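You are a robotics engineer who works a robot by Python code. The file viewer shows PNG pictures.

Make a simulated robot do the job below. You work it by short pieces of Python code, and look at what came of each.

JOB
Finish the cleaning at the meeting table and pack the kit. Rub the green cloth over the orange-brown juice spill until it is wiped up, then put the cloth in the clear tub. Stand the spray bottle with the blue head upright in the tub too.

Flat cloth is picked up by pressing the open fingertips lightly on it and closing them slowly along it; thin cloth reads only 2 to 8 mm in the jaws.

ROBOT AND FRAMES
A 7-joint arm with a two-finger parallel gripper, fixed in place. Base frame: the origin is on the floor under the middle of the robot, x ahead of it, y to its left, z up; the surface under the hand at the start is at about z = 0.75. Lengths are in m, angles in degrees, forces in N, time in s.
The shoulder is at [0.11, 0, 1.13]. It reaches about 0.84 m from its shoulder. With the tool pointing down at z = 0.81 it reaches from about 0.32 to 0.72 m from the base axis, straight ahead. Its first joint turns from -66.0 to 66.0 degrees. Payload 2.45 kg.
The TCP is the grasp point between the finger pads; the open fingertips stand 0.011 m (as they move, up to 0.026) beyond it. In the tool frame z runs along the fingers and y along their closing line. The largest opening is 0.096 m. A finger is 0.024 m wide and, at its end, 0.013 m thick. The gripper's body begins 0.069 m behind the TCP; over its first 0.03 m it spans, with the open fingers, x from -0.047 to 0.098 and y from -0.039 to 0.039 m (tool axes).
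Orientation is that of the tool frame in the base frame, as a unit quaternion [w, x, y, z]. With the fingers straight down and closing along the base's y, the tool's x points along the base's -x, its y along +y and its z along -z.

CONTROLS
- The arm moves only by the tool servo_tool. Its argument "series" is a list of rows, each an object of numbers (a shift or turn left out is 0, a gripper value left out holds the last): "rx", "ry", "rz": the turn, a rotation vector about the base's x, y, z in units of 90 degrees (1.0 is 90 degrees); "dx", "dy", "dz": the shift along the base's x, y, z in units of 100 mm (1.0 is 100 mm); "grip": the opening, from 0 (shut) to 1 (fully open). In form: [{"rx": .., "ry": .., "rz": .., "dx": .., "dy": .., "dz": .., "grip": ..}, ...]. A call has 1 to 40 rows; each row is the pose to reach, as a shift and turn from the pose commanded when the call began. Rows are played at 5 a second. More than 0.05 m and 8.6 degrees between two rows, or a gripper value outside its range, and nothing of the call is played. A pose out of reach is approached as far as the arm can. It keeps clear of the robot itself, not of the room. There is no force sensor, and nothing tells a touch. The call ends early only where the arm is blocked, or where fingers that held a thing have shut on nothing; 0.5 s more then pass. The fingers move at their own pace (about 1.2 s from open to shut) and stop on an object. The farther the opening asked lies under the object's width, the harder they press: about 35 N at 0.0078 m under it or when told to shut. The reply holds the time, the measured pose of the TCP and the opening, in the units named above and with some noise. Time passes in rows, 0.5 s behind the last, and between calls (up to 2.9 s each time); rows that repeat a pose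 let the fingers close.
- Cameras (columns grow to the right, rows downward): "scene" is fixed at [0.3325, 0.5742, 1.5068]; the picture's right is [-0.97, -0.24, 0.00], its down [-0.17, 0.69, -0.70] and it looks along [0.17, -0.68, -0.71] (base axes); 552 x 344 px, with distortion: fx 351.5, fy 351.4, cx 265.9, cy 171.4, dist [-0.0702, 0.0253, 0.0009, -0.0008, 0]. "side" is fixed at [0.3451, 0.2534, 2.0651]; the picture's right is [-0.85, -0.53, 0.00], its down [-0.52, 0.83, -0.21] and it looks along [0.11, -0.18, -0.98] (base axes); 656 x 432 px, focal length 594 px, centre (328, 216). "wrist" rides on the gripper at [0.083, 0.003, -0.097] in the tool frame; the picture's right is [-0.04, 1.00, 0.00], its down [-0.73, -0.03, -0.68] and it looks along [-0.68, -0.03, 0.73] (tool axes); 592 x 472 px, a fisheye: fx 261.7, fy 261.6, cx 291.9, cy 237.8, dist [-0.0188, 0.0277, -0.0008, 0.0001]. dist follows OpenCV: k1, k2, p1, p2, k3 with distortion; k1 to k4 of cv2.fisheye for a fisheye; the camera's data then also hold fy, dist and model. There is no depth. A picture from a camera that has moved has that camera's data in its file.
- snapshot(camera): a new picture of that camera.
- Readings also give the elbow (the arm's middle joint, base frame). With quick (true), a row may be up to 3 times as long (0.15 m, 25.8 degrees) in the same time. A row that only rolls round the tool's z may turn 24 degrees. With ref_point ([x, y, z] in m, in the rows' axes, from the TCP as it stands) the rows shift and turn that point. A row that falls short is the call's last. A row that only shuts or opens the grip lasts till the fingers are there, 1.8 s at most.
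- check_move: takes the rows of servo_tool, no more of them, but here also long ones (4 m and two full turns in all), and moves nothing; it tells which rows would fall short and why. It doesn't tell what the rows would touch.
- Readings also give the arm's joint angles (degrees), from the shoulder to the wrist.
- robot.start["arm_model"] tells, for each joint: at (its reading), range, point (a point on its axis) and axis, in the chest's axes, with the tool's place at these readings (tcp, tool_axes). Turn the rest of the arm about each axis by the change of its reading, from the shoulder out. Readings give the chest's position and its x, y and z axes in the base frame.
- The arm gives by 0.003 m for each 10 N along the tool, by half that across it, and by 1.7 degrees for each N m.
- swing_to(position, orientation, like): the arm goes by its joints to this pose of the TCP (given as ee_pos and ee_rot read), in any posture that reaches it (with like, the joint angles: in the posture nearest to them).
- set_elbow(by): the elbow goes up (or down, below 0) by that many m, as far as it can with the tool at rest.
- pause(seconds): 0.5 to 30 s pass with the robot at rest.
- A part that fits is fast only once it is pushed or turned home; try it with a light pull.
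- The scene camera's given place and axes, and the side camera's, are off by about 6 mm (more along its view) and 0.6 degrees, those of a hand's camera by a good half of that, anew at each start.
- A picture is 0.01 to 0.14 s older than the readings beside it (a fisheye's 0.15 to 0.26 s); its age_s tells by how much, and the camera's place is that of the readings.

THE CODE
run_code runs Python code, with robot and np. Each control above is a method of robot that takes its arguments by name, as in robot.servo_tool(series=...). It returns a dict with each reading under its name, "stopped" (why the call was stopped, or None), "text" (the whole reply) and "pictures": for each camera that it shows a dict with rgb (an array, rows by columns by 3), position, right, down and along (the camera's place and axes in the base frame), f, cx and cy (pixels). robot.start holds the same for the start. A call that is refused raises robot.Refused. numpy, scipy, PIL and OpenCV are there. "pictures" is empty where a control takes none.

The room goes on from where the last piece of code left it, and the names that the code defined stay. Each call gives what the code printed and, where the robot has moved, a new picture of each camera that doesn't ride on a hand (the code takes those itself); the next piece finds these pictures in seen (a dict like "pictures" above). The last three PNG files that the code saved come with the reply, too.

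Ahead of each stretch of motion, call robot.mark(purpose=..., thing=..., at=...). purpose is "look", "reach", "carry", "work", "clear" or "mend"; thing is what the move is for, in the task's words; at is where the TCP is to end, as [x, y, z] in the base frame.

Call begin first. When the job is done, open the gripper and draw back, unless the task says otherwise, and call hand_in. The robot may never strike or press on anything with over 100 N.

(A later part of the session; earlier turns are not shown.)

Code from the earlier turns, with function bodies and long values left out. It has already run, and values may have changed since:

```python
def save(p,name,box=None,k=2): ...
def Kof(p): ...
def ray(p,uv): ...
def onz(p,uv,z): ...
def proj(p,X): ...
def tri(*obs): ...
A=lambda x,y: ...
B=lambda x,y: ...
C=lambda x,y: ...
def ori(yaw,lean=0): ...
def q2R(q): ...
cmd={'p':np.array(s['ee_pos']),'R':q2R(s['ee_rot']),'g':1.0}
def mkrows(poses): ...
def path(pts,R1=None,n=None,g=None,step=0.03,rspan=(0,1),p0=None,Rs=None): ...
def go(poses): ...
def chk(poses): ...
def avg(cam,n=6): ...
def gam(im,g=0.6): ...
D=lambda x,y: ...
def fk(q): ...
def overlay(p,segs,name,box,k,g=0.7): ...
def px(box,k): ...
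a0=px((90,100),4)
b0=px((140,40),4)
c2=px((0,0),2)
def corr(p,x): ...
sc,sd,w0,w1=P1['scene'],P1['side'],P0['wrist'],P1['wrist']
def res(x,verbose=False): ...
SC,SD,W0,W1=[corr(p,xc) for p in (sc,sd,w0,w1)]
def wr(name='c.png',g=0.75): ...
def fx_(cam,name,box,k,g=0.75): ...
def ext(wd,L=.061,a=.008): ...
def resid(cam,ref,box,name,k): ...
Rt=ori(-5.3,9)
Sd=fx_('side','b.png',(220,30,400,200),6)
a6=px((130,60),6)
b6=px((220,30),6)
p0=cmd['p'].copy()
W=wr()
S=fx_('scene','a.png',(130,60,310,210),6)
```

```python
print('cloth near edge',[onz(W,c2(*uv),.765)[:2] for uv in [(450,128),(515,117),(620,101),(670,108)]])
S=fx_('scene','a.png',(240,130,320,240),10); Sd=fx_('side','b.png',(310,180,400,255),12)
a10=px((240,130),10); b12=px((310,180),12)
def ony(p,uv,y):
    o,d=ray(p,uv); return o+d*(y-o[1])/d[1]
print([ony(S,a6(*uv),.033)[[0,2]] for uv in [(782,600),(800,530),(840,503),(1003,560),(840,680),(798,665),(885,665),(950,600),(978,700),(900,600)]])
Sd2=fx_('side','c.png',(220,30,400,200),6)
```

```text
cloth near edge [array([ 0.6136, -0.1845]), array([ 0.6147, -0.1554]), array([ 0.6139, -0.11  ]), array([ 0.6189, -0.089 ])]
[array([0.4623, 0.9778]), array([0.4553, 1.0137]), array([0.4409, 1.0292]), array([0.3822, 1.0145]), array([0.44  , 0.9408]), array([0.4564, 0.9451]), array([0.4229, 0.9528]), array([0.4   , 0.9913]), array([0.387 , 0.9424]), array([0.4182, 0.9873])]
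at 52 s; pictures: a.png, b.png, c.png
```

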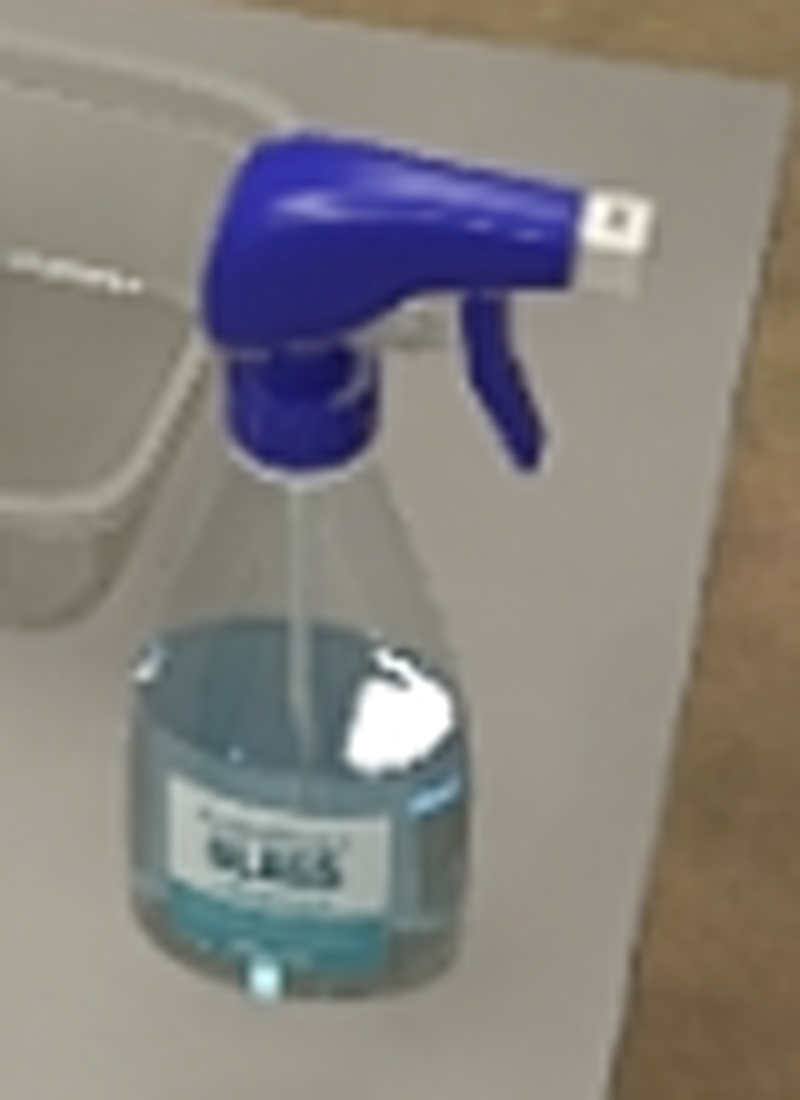

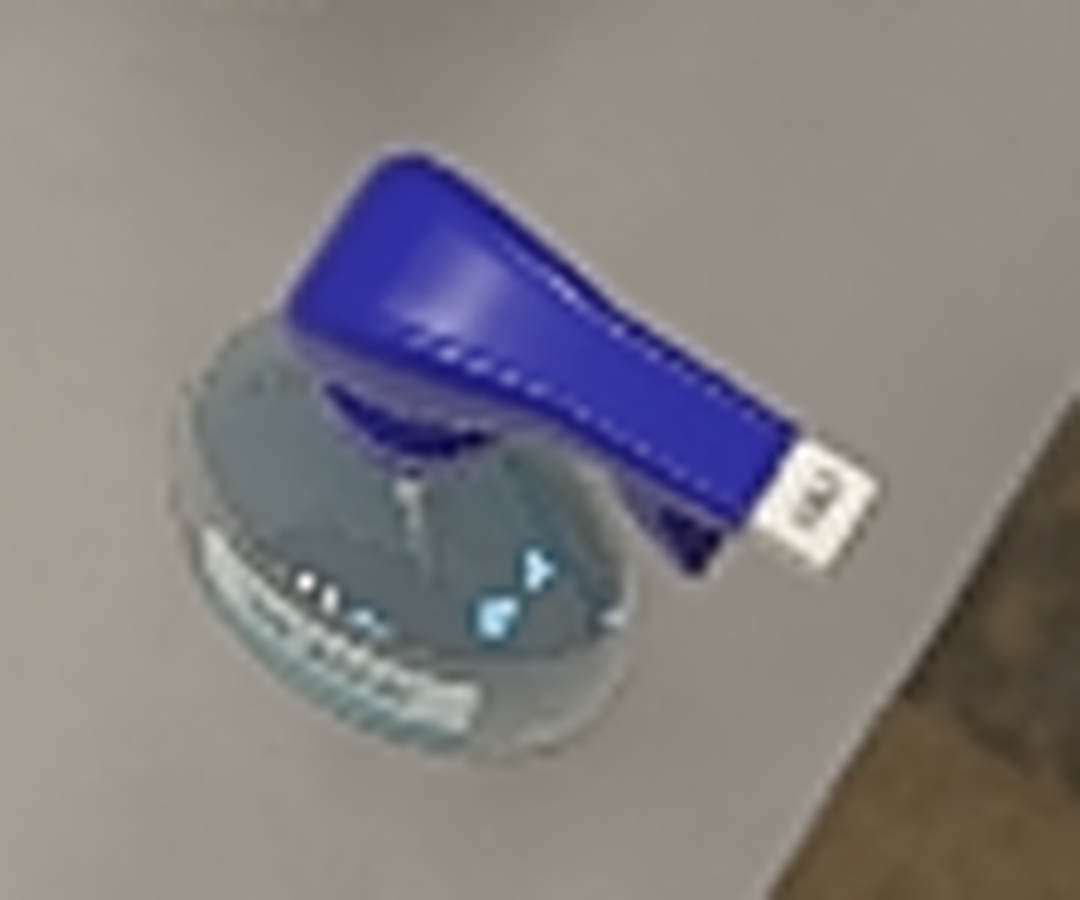

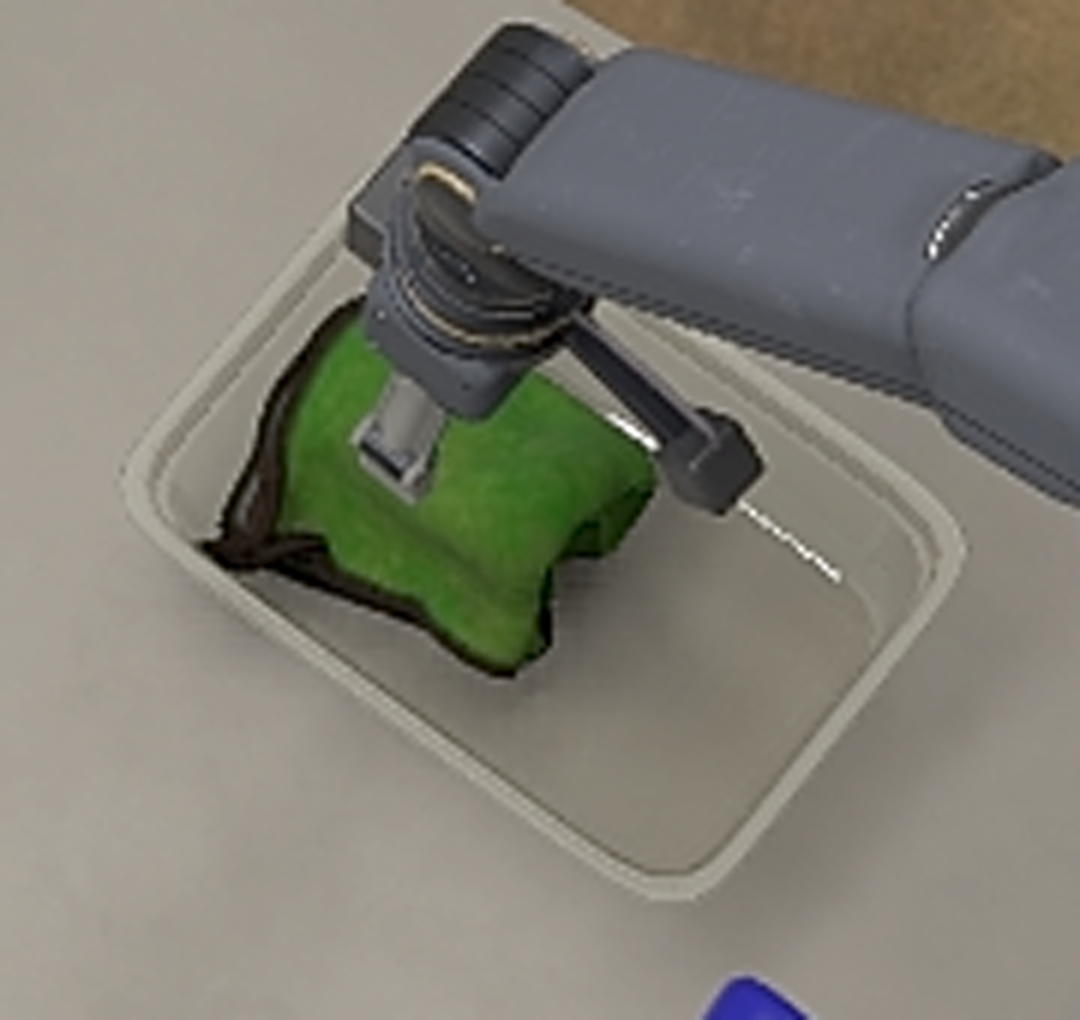

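```python
print([onz(Sd,b12(*uv),z)[:2] for uv,z in [((345,232),.99),((470,285),1.02),((820,502),1.019)]])
Rb=ori(1.5,0)
robot.mark(purpose='reach',thing='spray bottle with the blue head',at=[0.44,0.033,0.997])
r=go(path([(0.61,-0.10,1.02),(0.51,-0.005,1.085),(0.455,0.03,1.082),(0.44,0.033,1.062)],Rb,n=13,g=0.75))
W=wr(); S=fx_('scene','a.png',(220,60,340,240),6)
```

```text
[array([0.4574, 0.0286]), array([0.4337, 0.0316]), array([0.3717, 0.0314])]
clock: 55.9
ee_pos: [0.4406, 0.0328, 1.0616]
ee_rot: [0.0, -0.013, 1.0, 0.002]
gripper_width: 0.0722
joint angles: [12.8, 10.2, 20.3, 119.2, -4.3, 51.2, 8.4]
elbow: [0.1944, -0.0086, 1.4417]
joints allow a turn about the tool's z of: [170.0, -240.0]
chest position: [0.1106, 0.0008, 1.1306]
chest axes: [[1.0, 0.0, 0.0], [0.0, 1.0, 0.0], [0.0, 0.0, 1.0]]
cmd [0.44  0.033 1.062] err [ 0.0006 -0.0002 -0.0004] [ 0.2291  0.003  -0.0104]
at 56 s; pictures: scene, side, c.png, a.png
```

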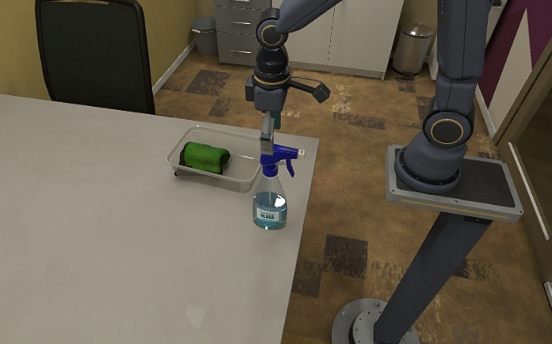

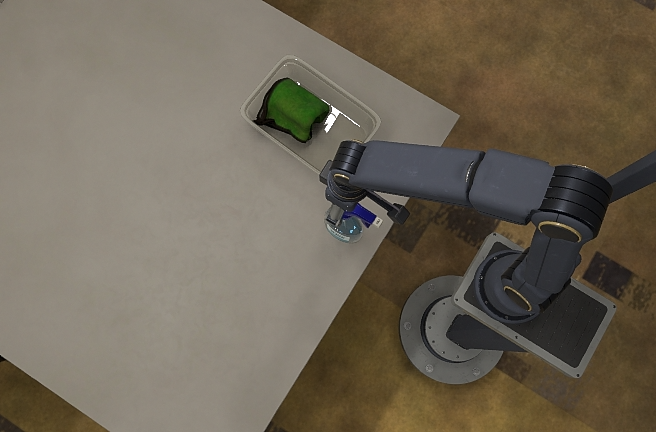

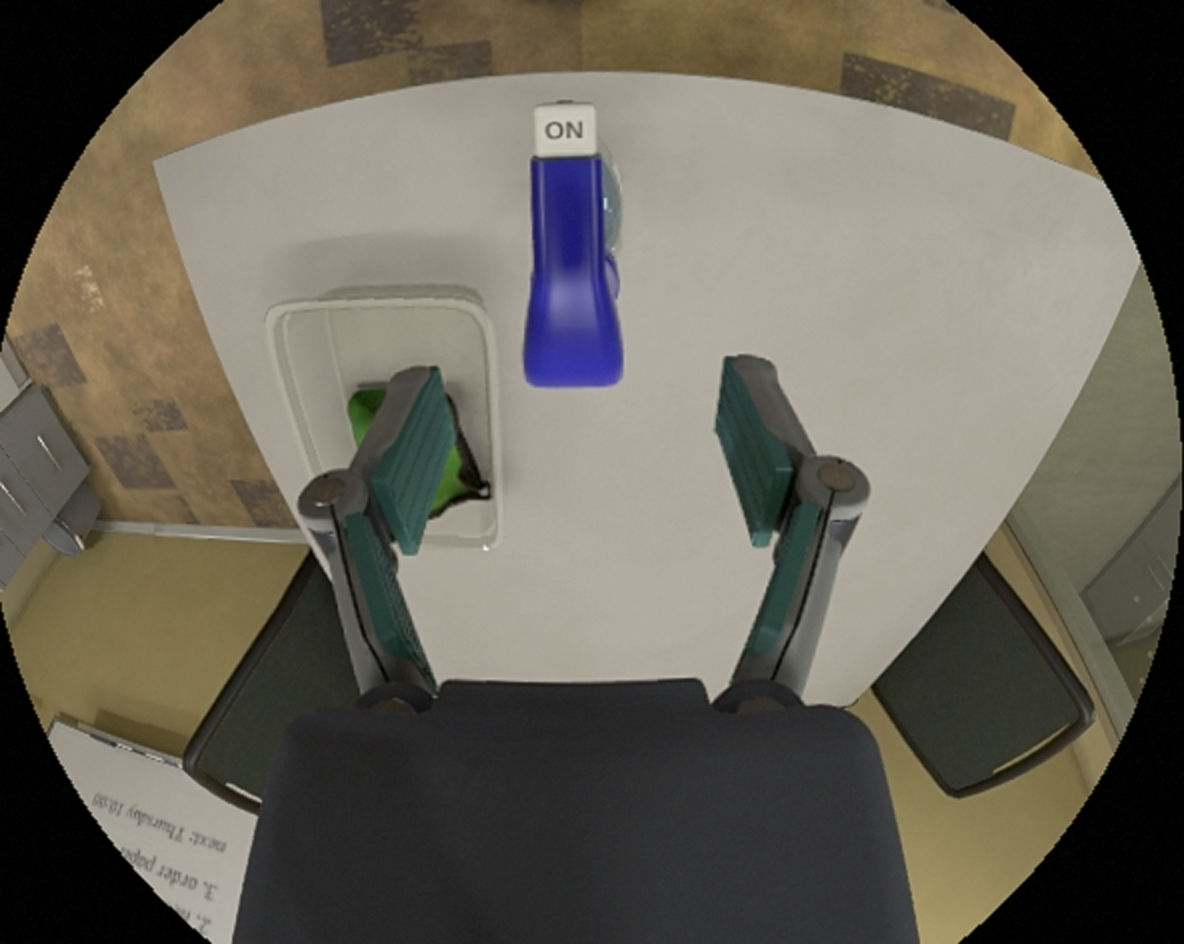

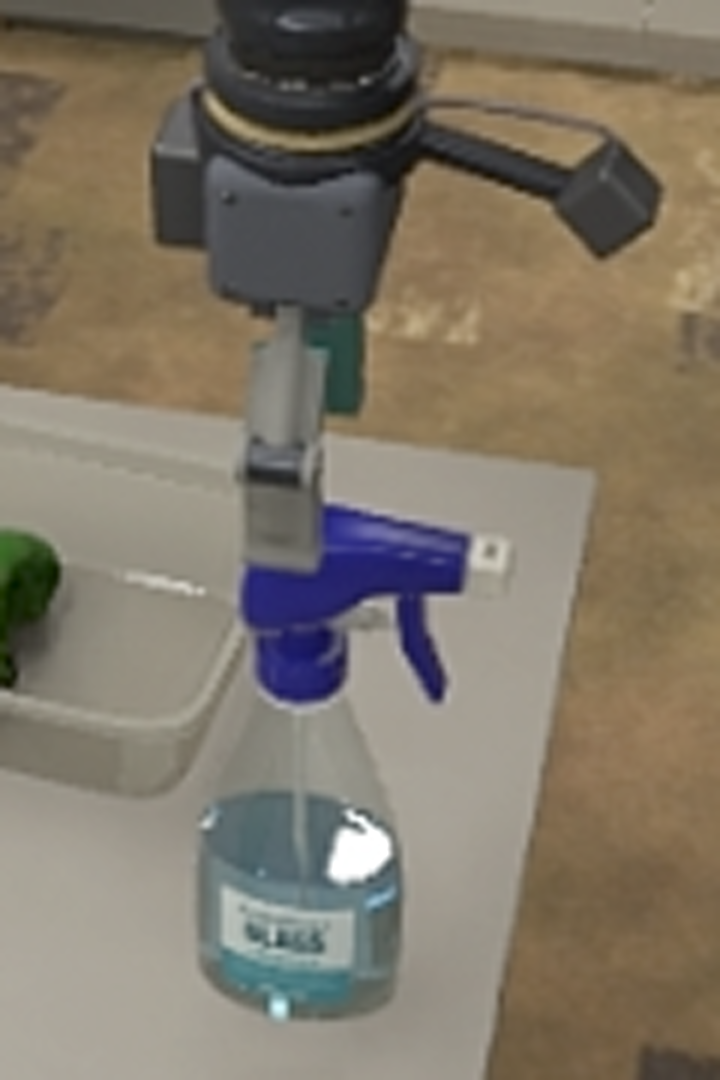

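```python
print('nozzle',tri((W,c2(565,130)),(SC,a0(847,207)),(SD,b0(952,725)),(W0,c2(987,391))))
print([onz(W,c2(*uv),z) for uv,z in [((524,360),1.008),((623,355),1.008),((574,386),1.012),((531,200),1.016),((602,200),1.016),((622,205),.82)]])
print('corner',onz(W,c2(154,161),.7515))
print('tub near bottom',[onz(W,c2(*uv),.753)[:2] for uv in [(345,288),(400,285),(455,286)]])
Sd=fx_('side','b.png',(220,30,400,200),6)
Rp=ori(-5.3-90,0); Rq=ori(-5.3+90,0)
for R_ in (Rp,Rq): chk([(np.array([0.44,0.033,1.11]),Rb,None),(np.array([0.562,-0.128,1.11]),R_,None),(np.array([0.562,-0.128,0.995]),R_,None)])
```

```text
nozzle (array([0.3728, 0.031 , 1.0193]), [0.0003, 0.0003, 0.0002, 0.0003])
[array([0.4467, 0.0149, 1.008 ]), array([0.4455, 0.047 , 1.008 ]), array([0.4547, 0.031 , 1.012 ]), array([0.3921, 0.0212, 1.016 ]), array([0.3926, 0.0399, 1.016 ]), array([0.4392, 0.0589, 0.82  ])]
corner [ 0.3529 -0.3412  0.7515]
tub near bottom [array([ 0.5097, -0.1723]), array([ 0.513 , -0.1206]), array([ 0.5185, -0.0727])]
every row is in reach
every row is in reach
at 56 s; pictures: scene, side, b.png
```

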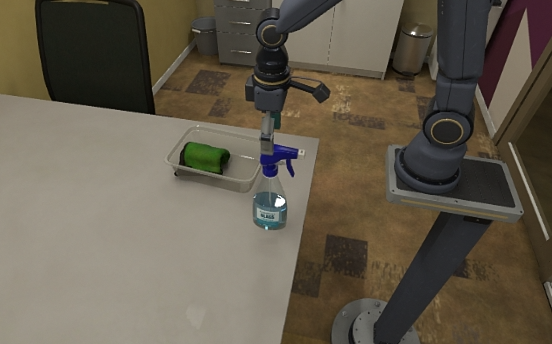

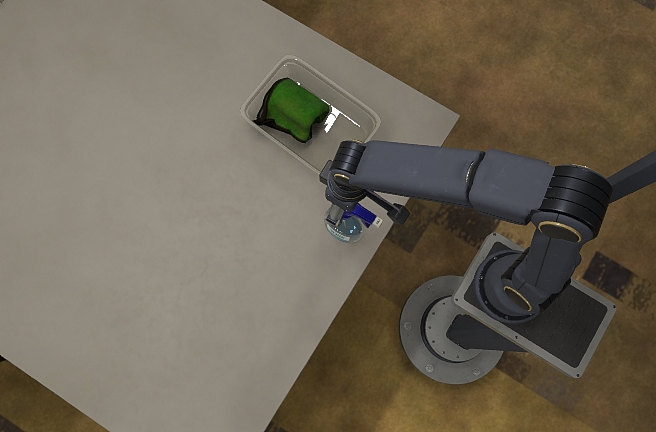

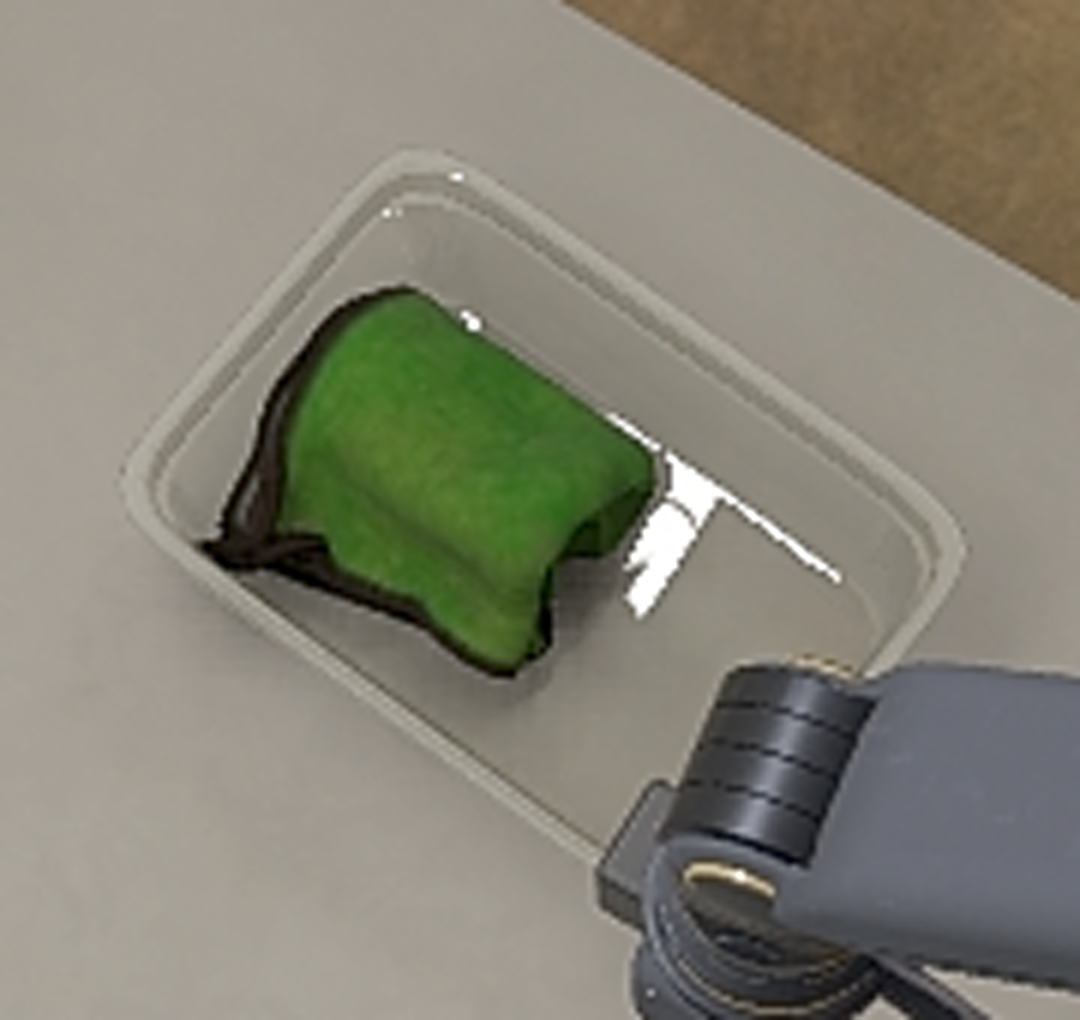

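```python
Rb=ori(0.3,0); pg=np.array([0.441,0.031,0.996])
robot.mark(purpose='reach',thing='spray bottle with the blue head',at=[float(v) for v in pg])
r=go(path([pg],Rb,n=6,g=0.6)+[(pg,Rb,0.0)])
W=wr(); S=fx_('scene','a.png',(220,60,340,240),6)
```

```text
clock: 58.6
ee_pos: [0.4403, 0.0314, 0.9955]
ee_rot: [-0.001, -0.003, 1.0, 0.002]
gripper_width: 0.032
joint angles: [10.4, 18.6, 18.0, 123.8, -8.8, 38.9, 13.4]
elbow: [0.2383, -0.014, 1.4264]
joints allow a turn about the tool's z of: [210.0, -240.0]
chest position: [0.1106, 0.0008, 1.1306]
chest axes: [[1.0, 0.0, 0.0], [0.0, 1.0, 0.0], [0.0, 0.0, 1.0]]
cmd [0.441 0.031 0.996] err [-0.0007  0.0004 -0.0005] [0.2289 0.1152 0.0438]
at 59 s; pictures: scene, side, c.png, a.png
```

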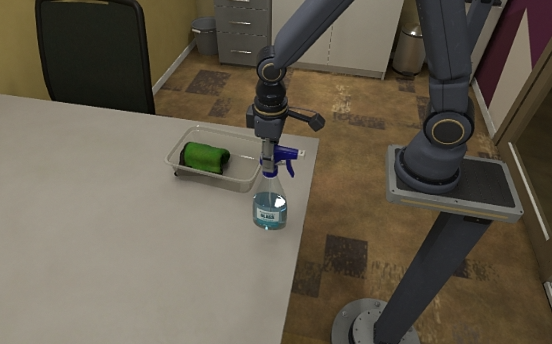

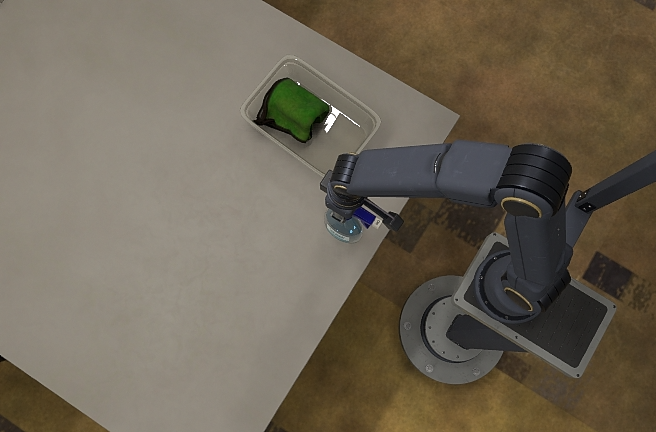

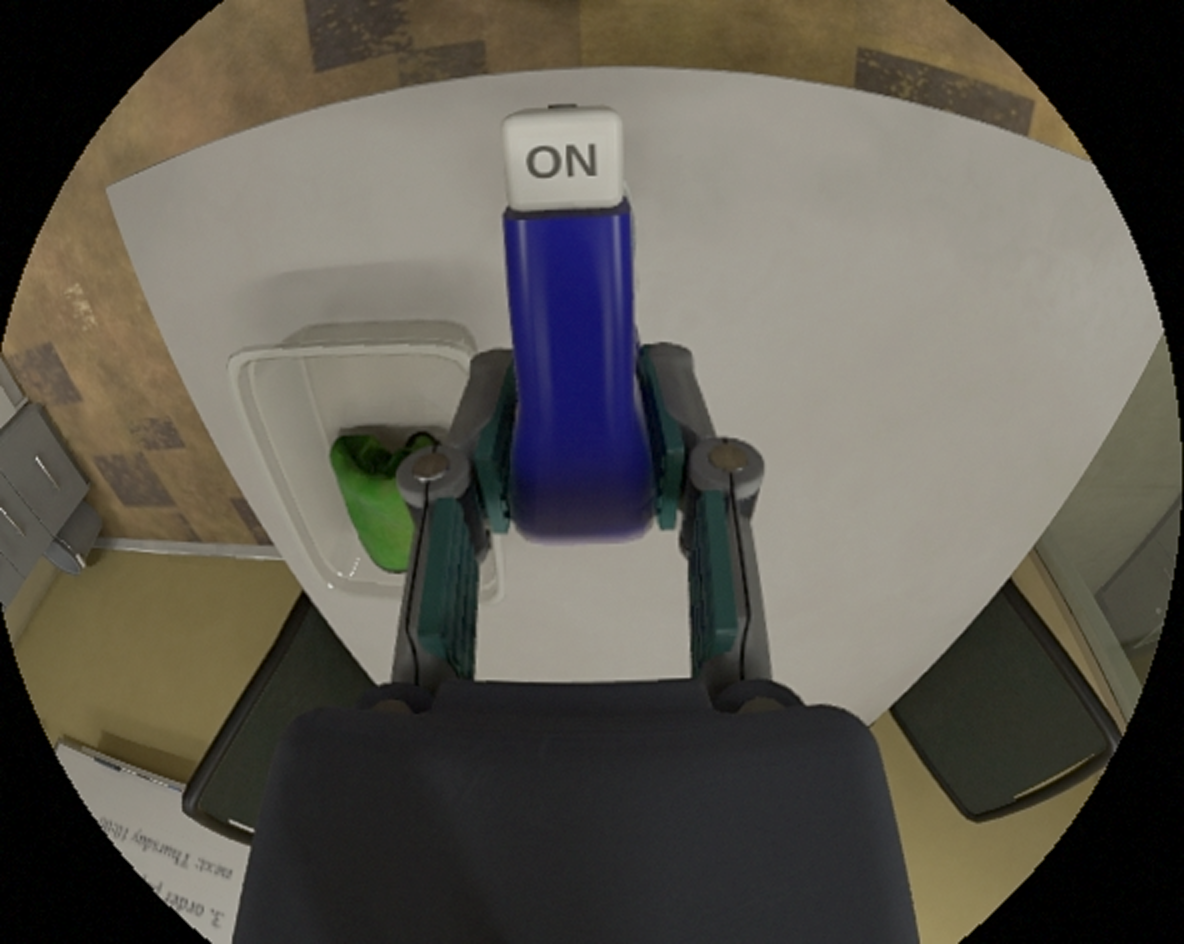

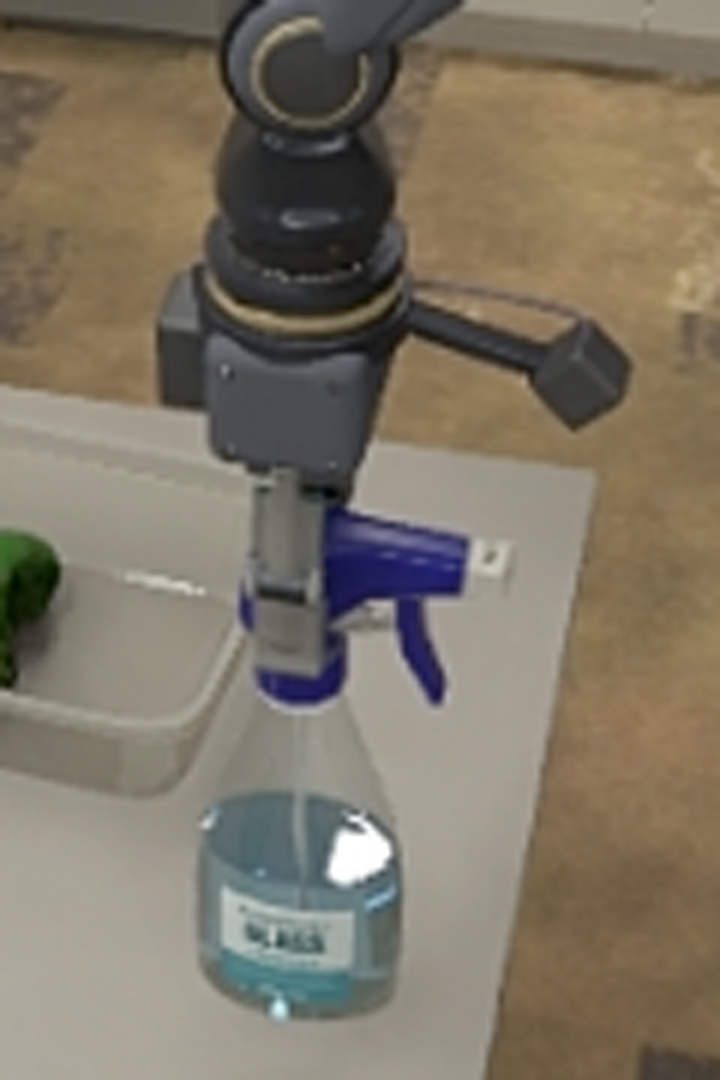

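```python
robot.mark(purpose='carry',thing='spray bottle with the blue head',at=[0.563,-0.127,0.998])
pp=path([(0.443,0.029,1.06),(0.47,-0.005,1.108),(0.54,-0.098,1.112),(0.561,-0.125,1.09),(0.563,-0.127,1.05)],Rq,n=22,rspan=(0.08,0.9))
print(max(np.degrees((b[1]*a[1].inv()).magnitude()) for a,b in zip(pp,pp[1:])))
r=go(pp)
W=wr(); S=fx_('scene','a.png',(150,50,310,210),6); Sd=fx_('side','b.png',(220,30,400,200),6)
```

```text
6.265801414176874
clock: 60.4
ee_pos: [0.448, 0.0217, 1.0827]
ee_rot: [-0.002, -0.175, 0.985, 0.002]
gripper_width: 0.0001
joint angles: [16.1, 9.8, 21.7, 115.0, -4.0, 56.2, -12.4]
elbow: [0.188, -0.0116, 1.4436]
joints allow a turn about the tool's z of: [190.0, -220.0]
chest position: [0.1106, 0.0008, 1.1306]
chest axes: [[1.0, 0.0, 0.0], [0.0, 1.0, 0.0], [0.0, 0.0, 1.0]]
stopped in row 8: the held thing left the tool; the commanded pose is now the measured one
STOPPED stopped in row 8: the held thing left the tool; the commanded pose is now the measured one
cmd [0.448  0.0217 1.0827] err [0. 0. 0.] [0. 0. 0.]
at 60 s; pictures: scene, side, c.png, a.png, b.png
```

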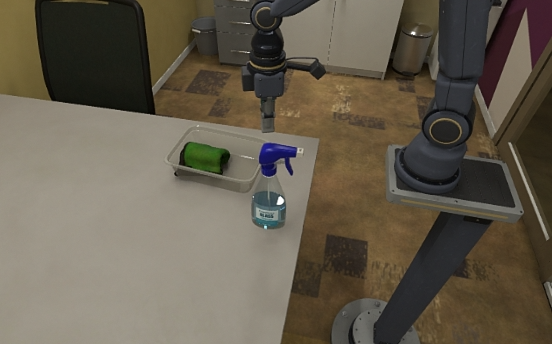

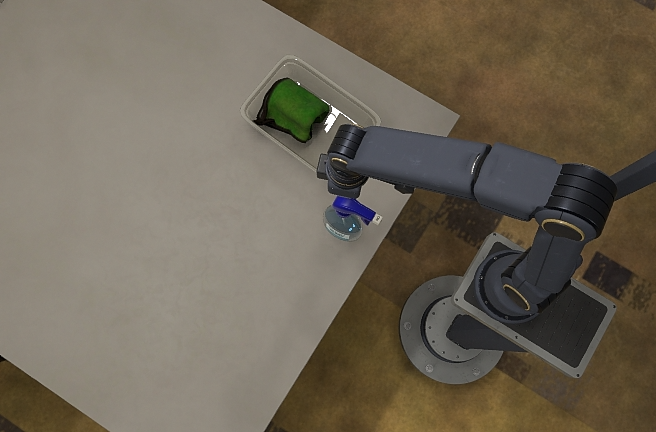

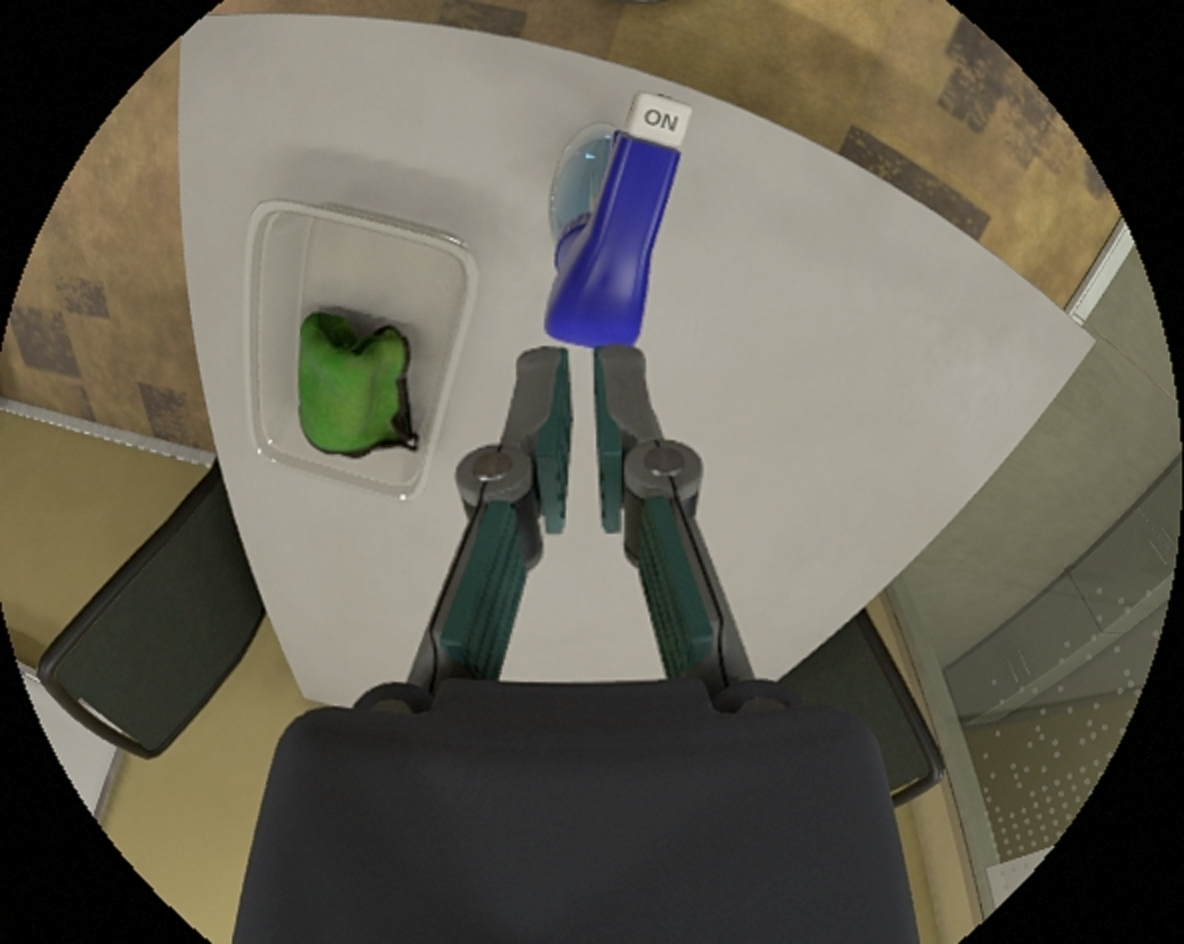

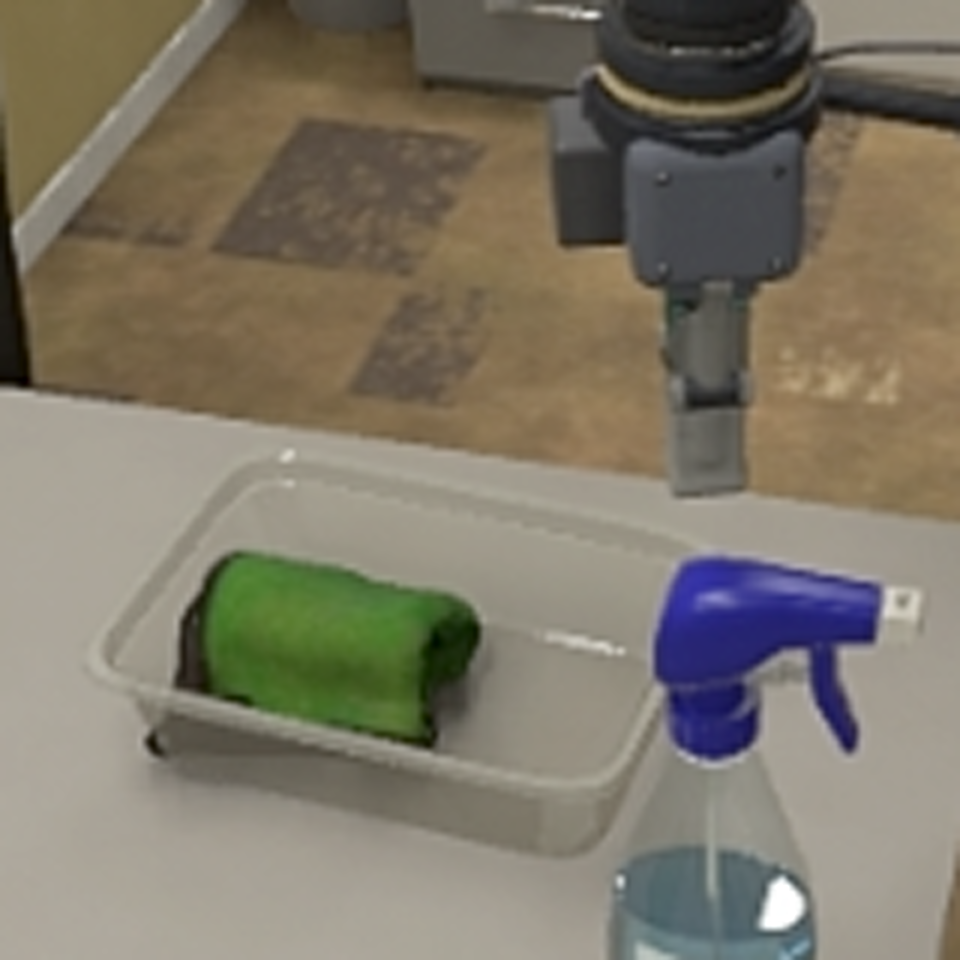

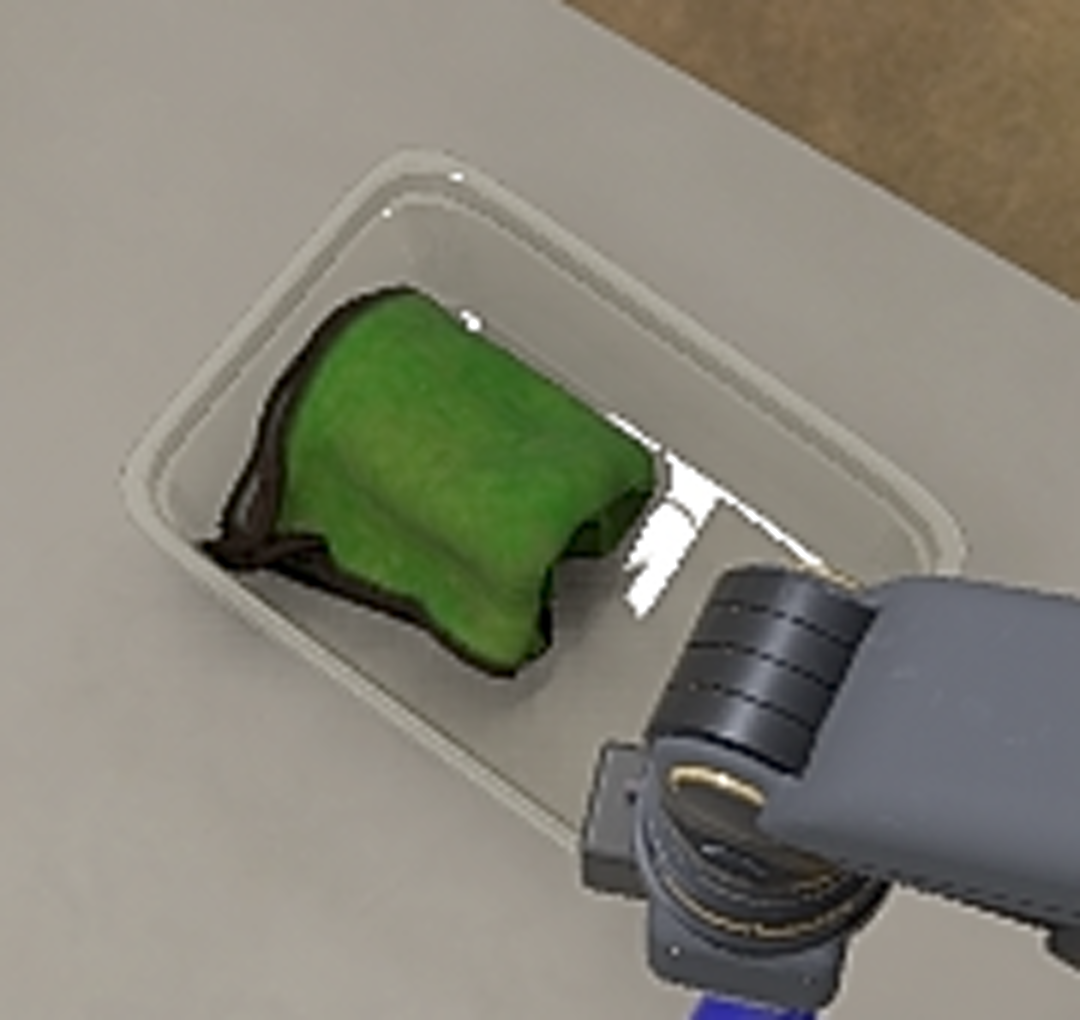

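```python
W=fx_('wrist','c.png',(250,35,370,195),7,0.6)
S=fx_('scene','a.png',(245,130,315,200),14,0.55)
save(gam(w0['rgb'],0.55),'b.png',(410,155,515,265),9)
print('nozzle',tri((W,c2(661,120)),(S,px((150,50),6)(902,602))))
print([onz(W,c2(*uv),z) for uv,z in [((545,322),1.008),((643,325),1.008),((592,346),1.012),((603,180),1.016),((669,195),1.016)]])
```

```text
nozzle (array([0.3769, 0.0231, 1.0153]), [0.0002, 0.0002])
[array([0.4565, 0.0108, 1.008 ]), array([0.4469, 0.0444, 1.008 ]), array([0.4589, 0.0291, 1.012 ]), array([0.4004, 0.0132, 1.016 ]), array([0.3981, 0.0336, 1.016 ])]
at 60 s; pictures: c.png, a.png, b.png
```

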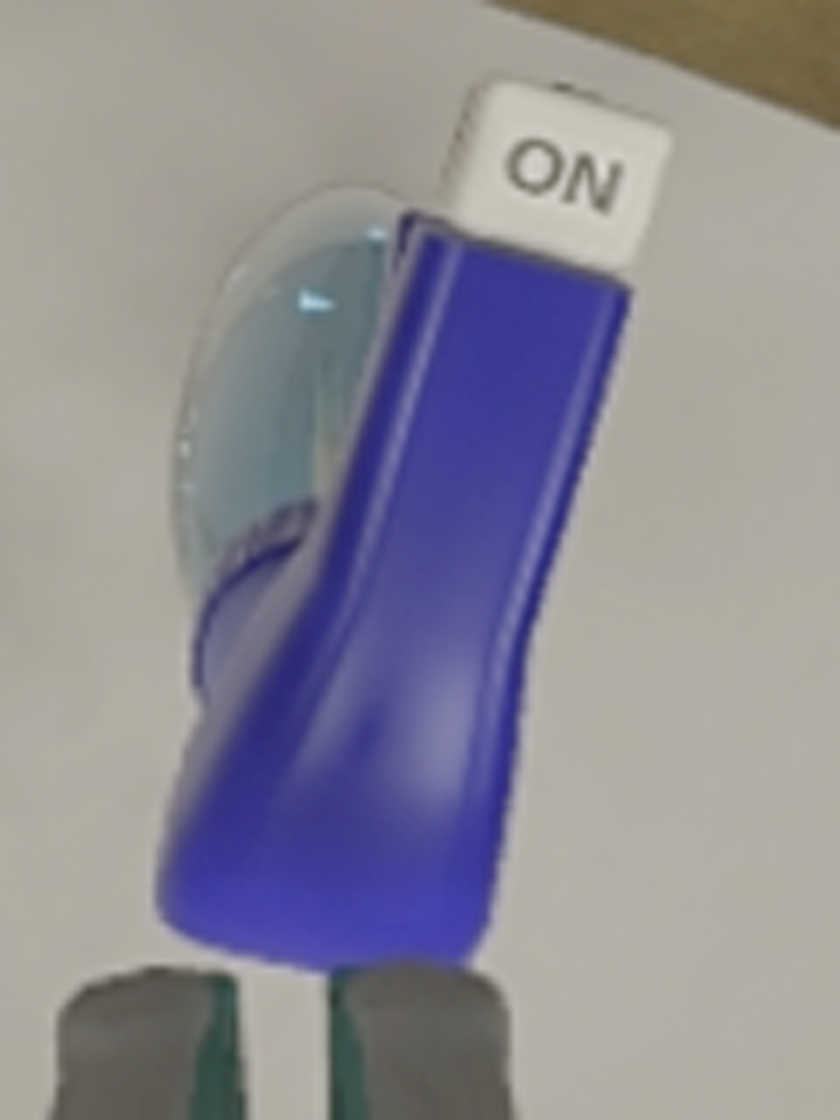

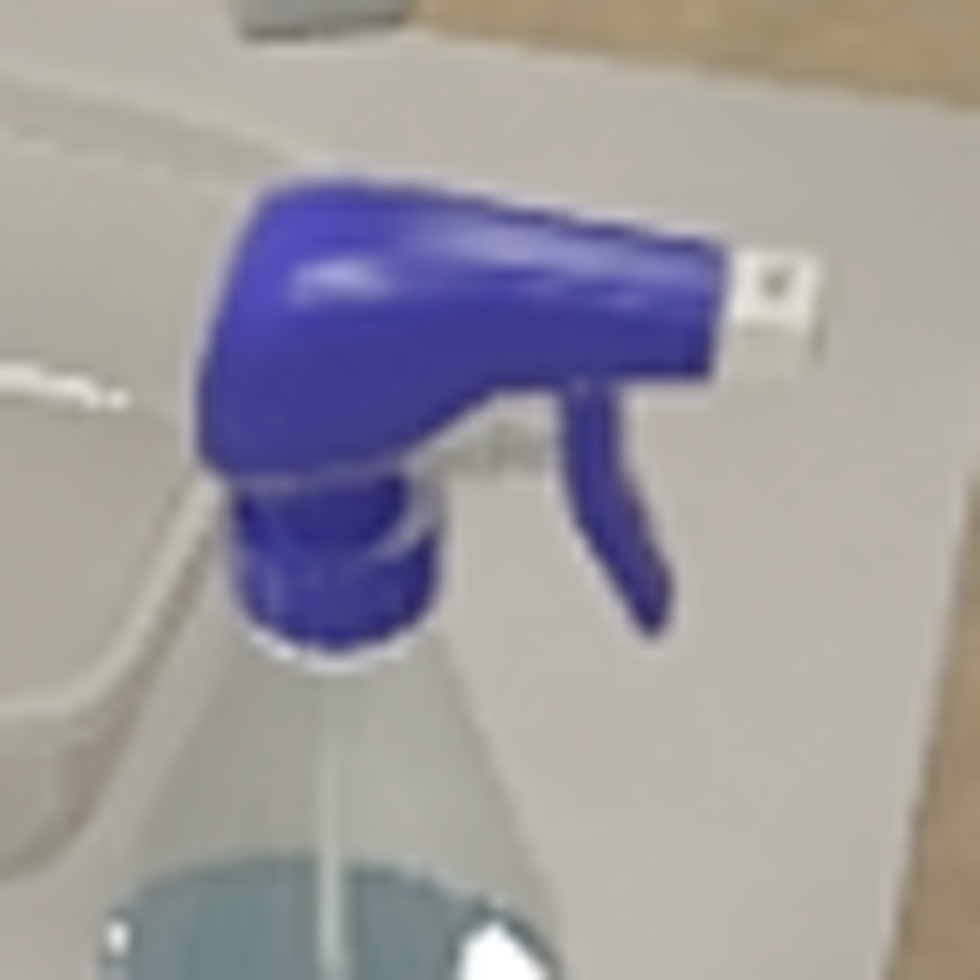

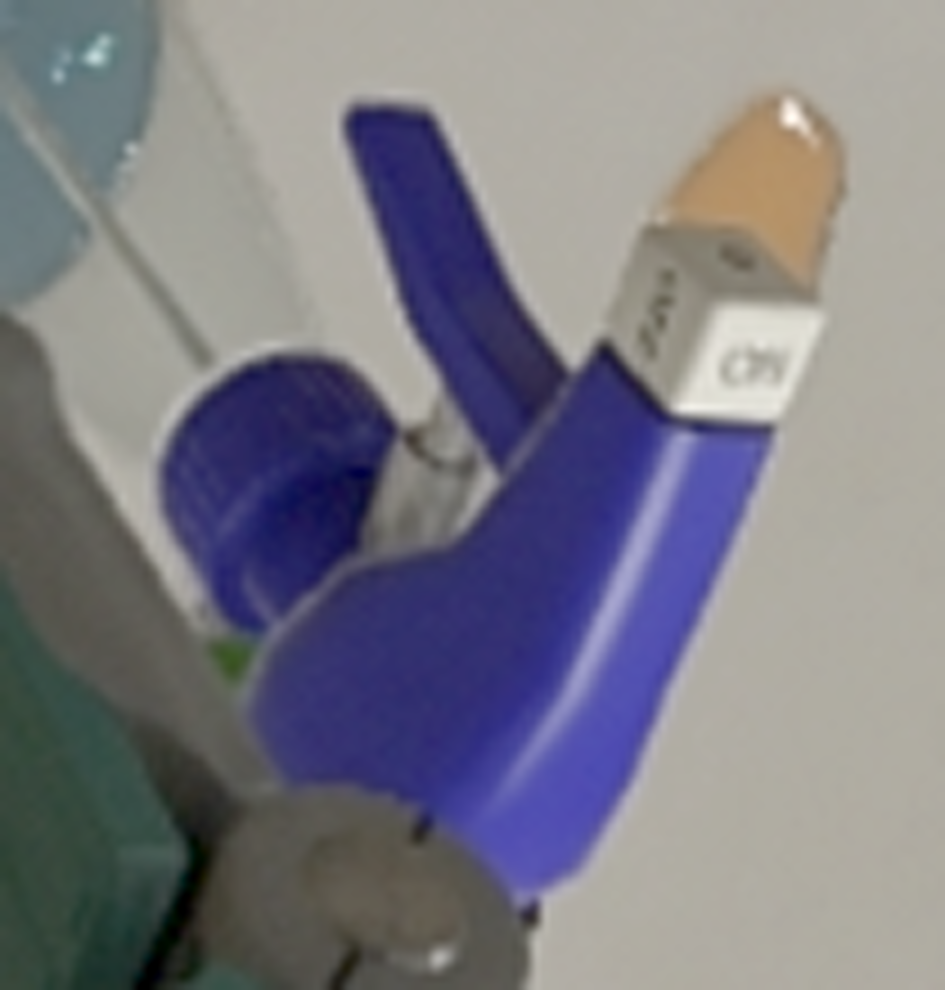

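```python
robot.mark(purpose='mend',thing='spray bottle with the blue head',at=[0.442,0.029,0.965])
pp=path([(0.443,0.029,1.06)],ori(4,0),n=5)
pp=[(p,R_,g) for (p,R_,_),g in zip(pp,[.3,.55,.75,.75,.75])]
r=go(pp)
W=fx_('wrist','c.png',None,2); S=fx_('scene','a.png',(245,130,315,200),14,0.55)
a14=px((245,130),14)
print([ony(S,a14(*uv),y)[[0,2]] for uv,y in [((335,652),.0455),((335,568),.0455),((300,482),.043),((230,560),.029),((440,560),.029),((400,185),.021)]])
```

```text
clock: 61.9
ee_pos: [0.4422, 0.0287, 1.0602]
ee_rot: [-0.002, -0.036, 0.999, -0.001]
gripper_width: 0.0583
joint angles: [12.7, 11.1, 19.8, 118.3, -5.1, 51.6, 5.9]
elbow: [0.1999, -0.0085, 1.4426]
joints allow a turn about the tool's z of: [170.0, -240.0]
chest position: [0.1106, 0.0008, 1.1306]
chest axes: [[1.0, 0.0, 0.0], [0.0, 1.0, 0.0], [0.0, 0.0, 1.0]]
cmd [0.443 0.029 1.06 ] err [-0.0008 -0.0003  0.0002] [-0.1226  0.2251  0.1276]
[array([0.4398, 0.943 ]), array([0.44  , 0.9621]), array([0.4462, 0.9773]), array([0.4611, 0.9429]), array([0.4262, 0.9509]), array([0.4358, 1.022 ])]
at 62 s; pictures: scene, side, c.png, a.png
```

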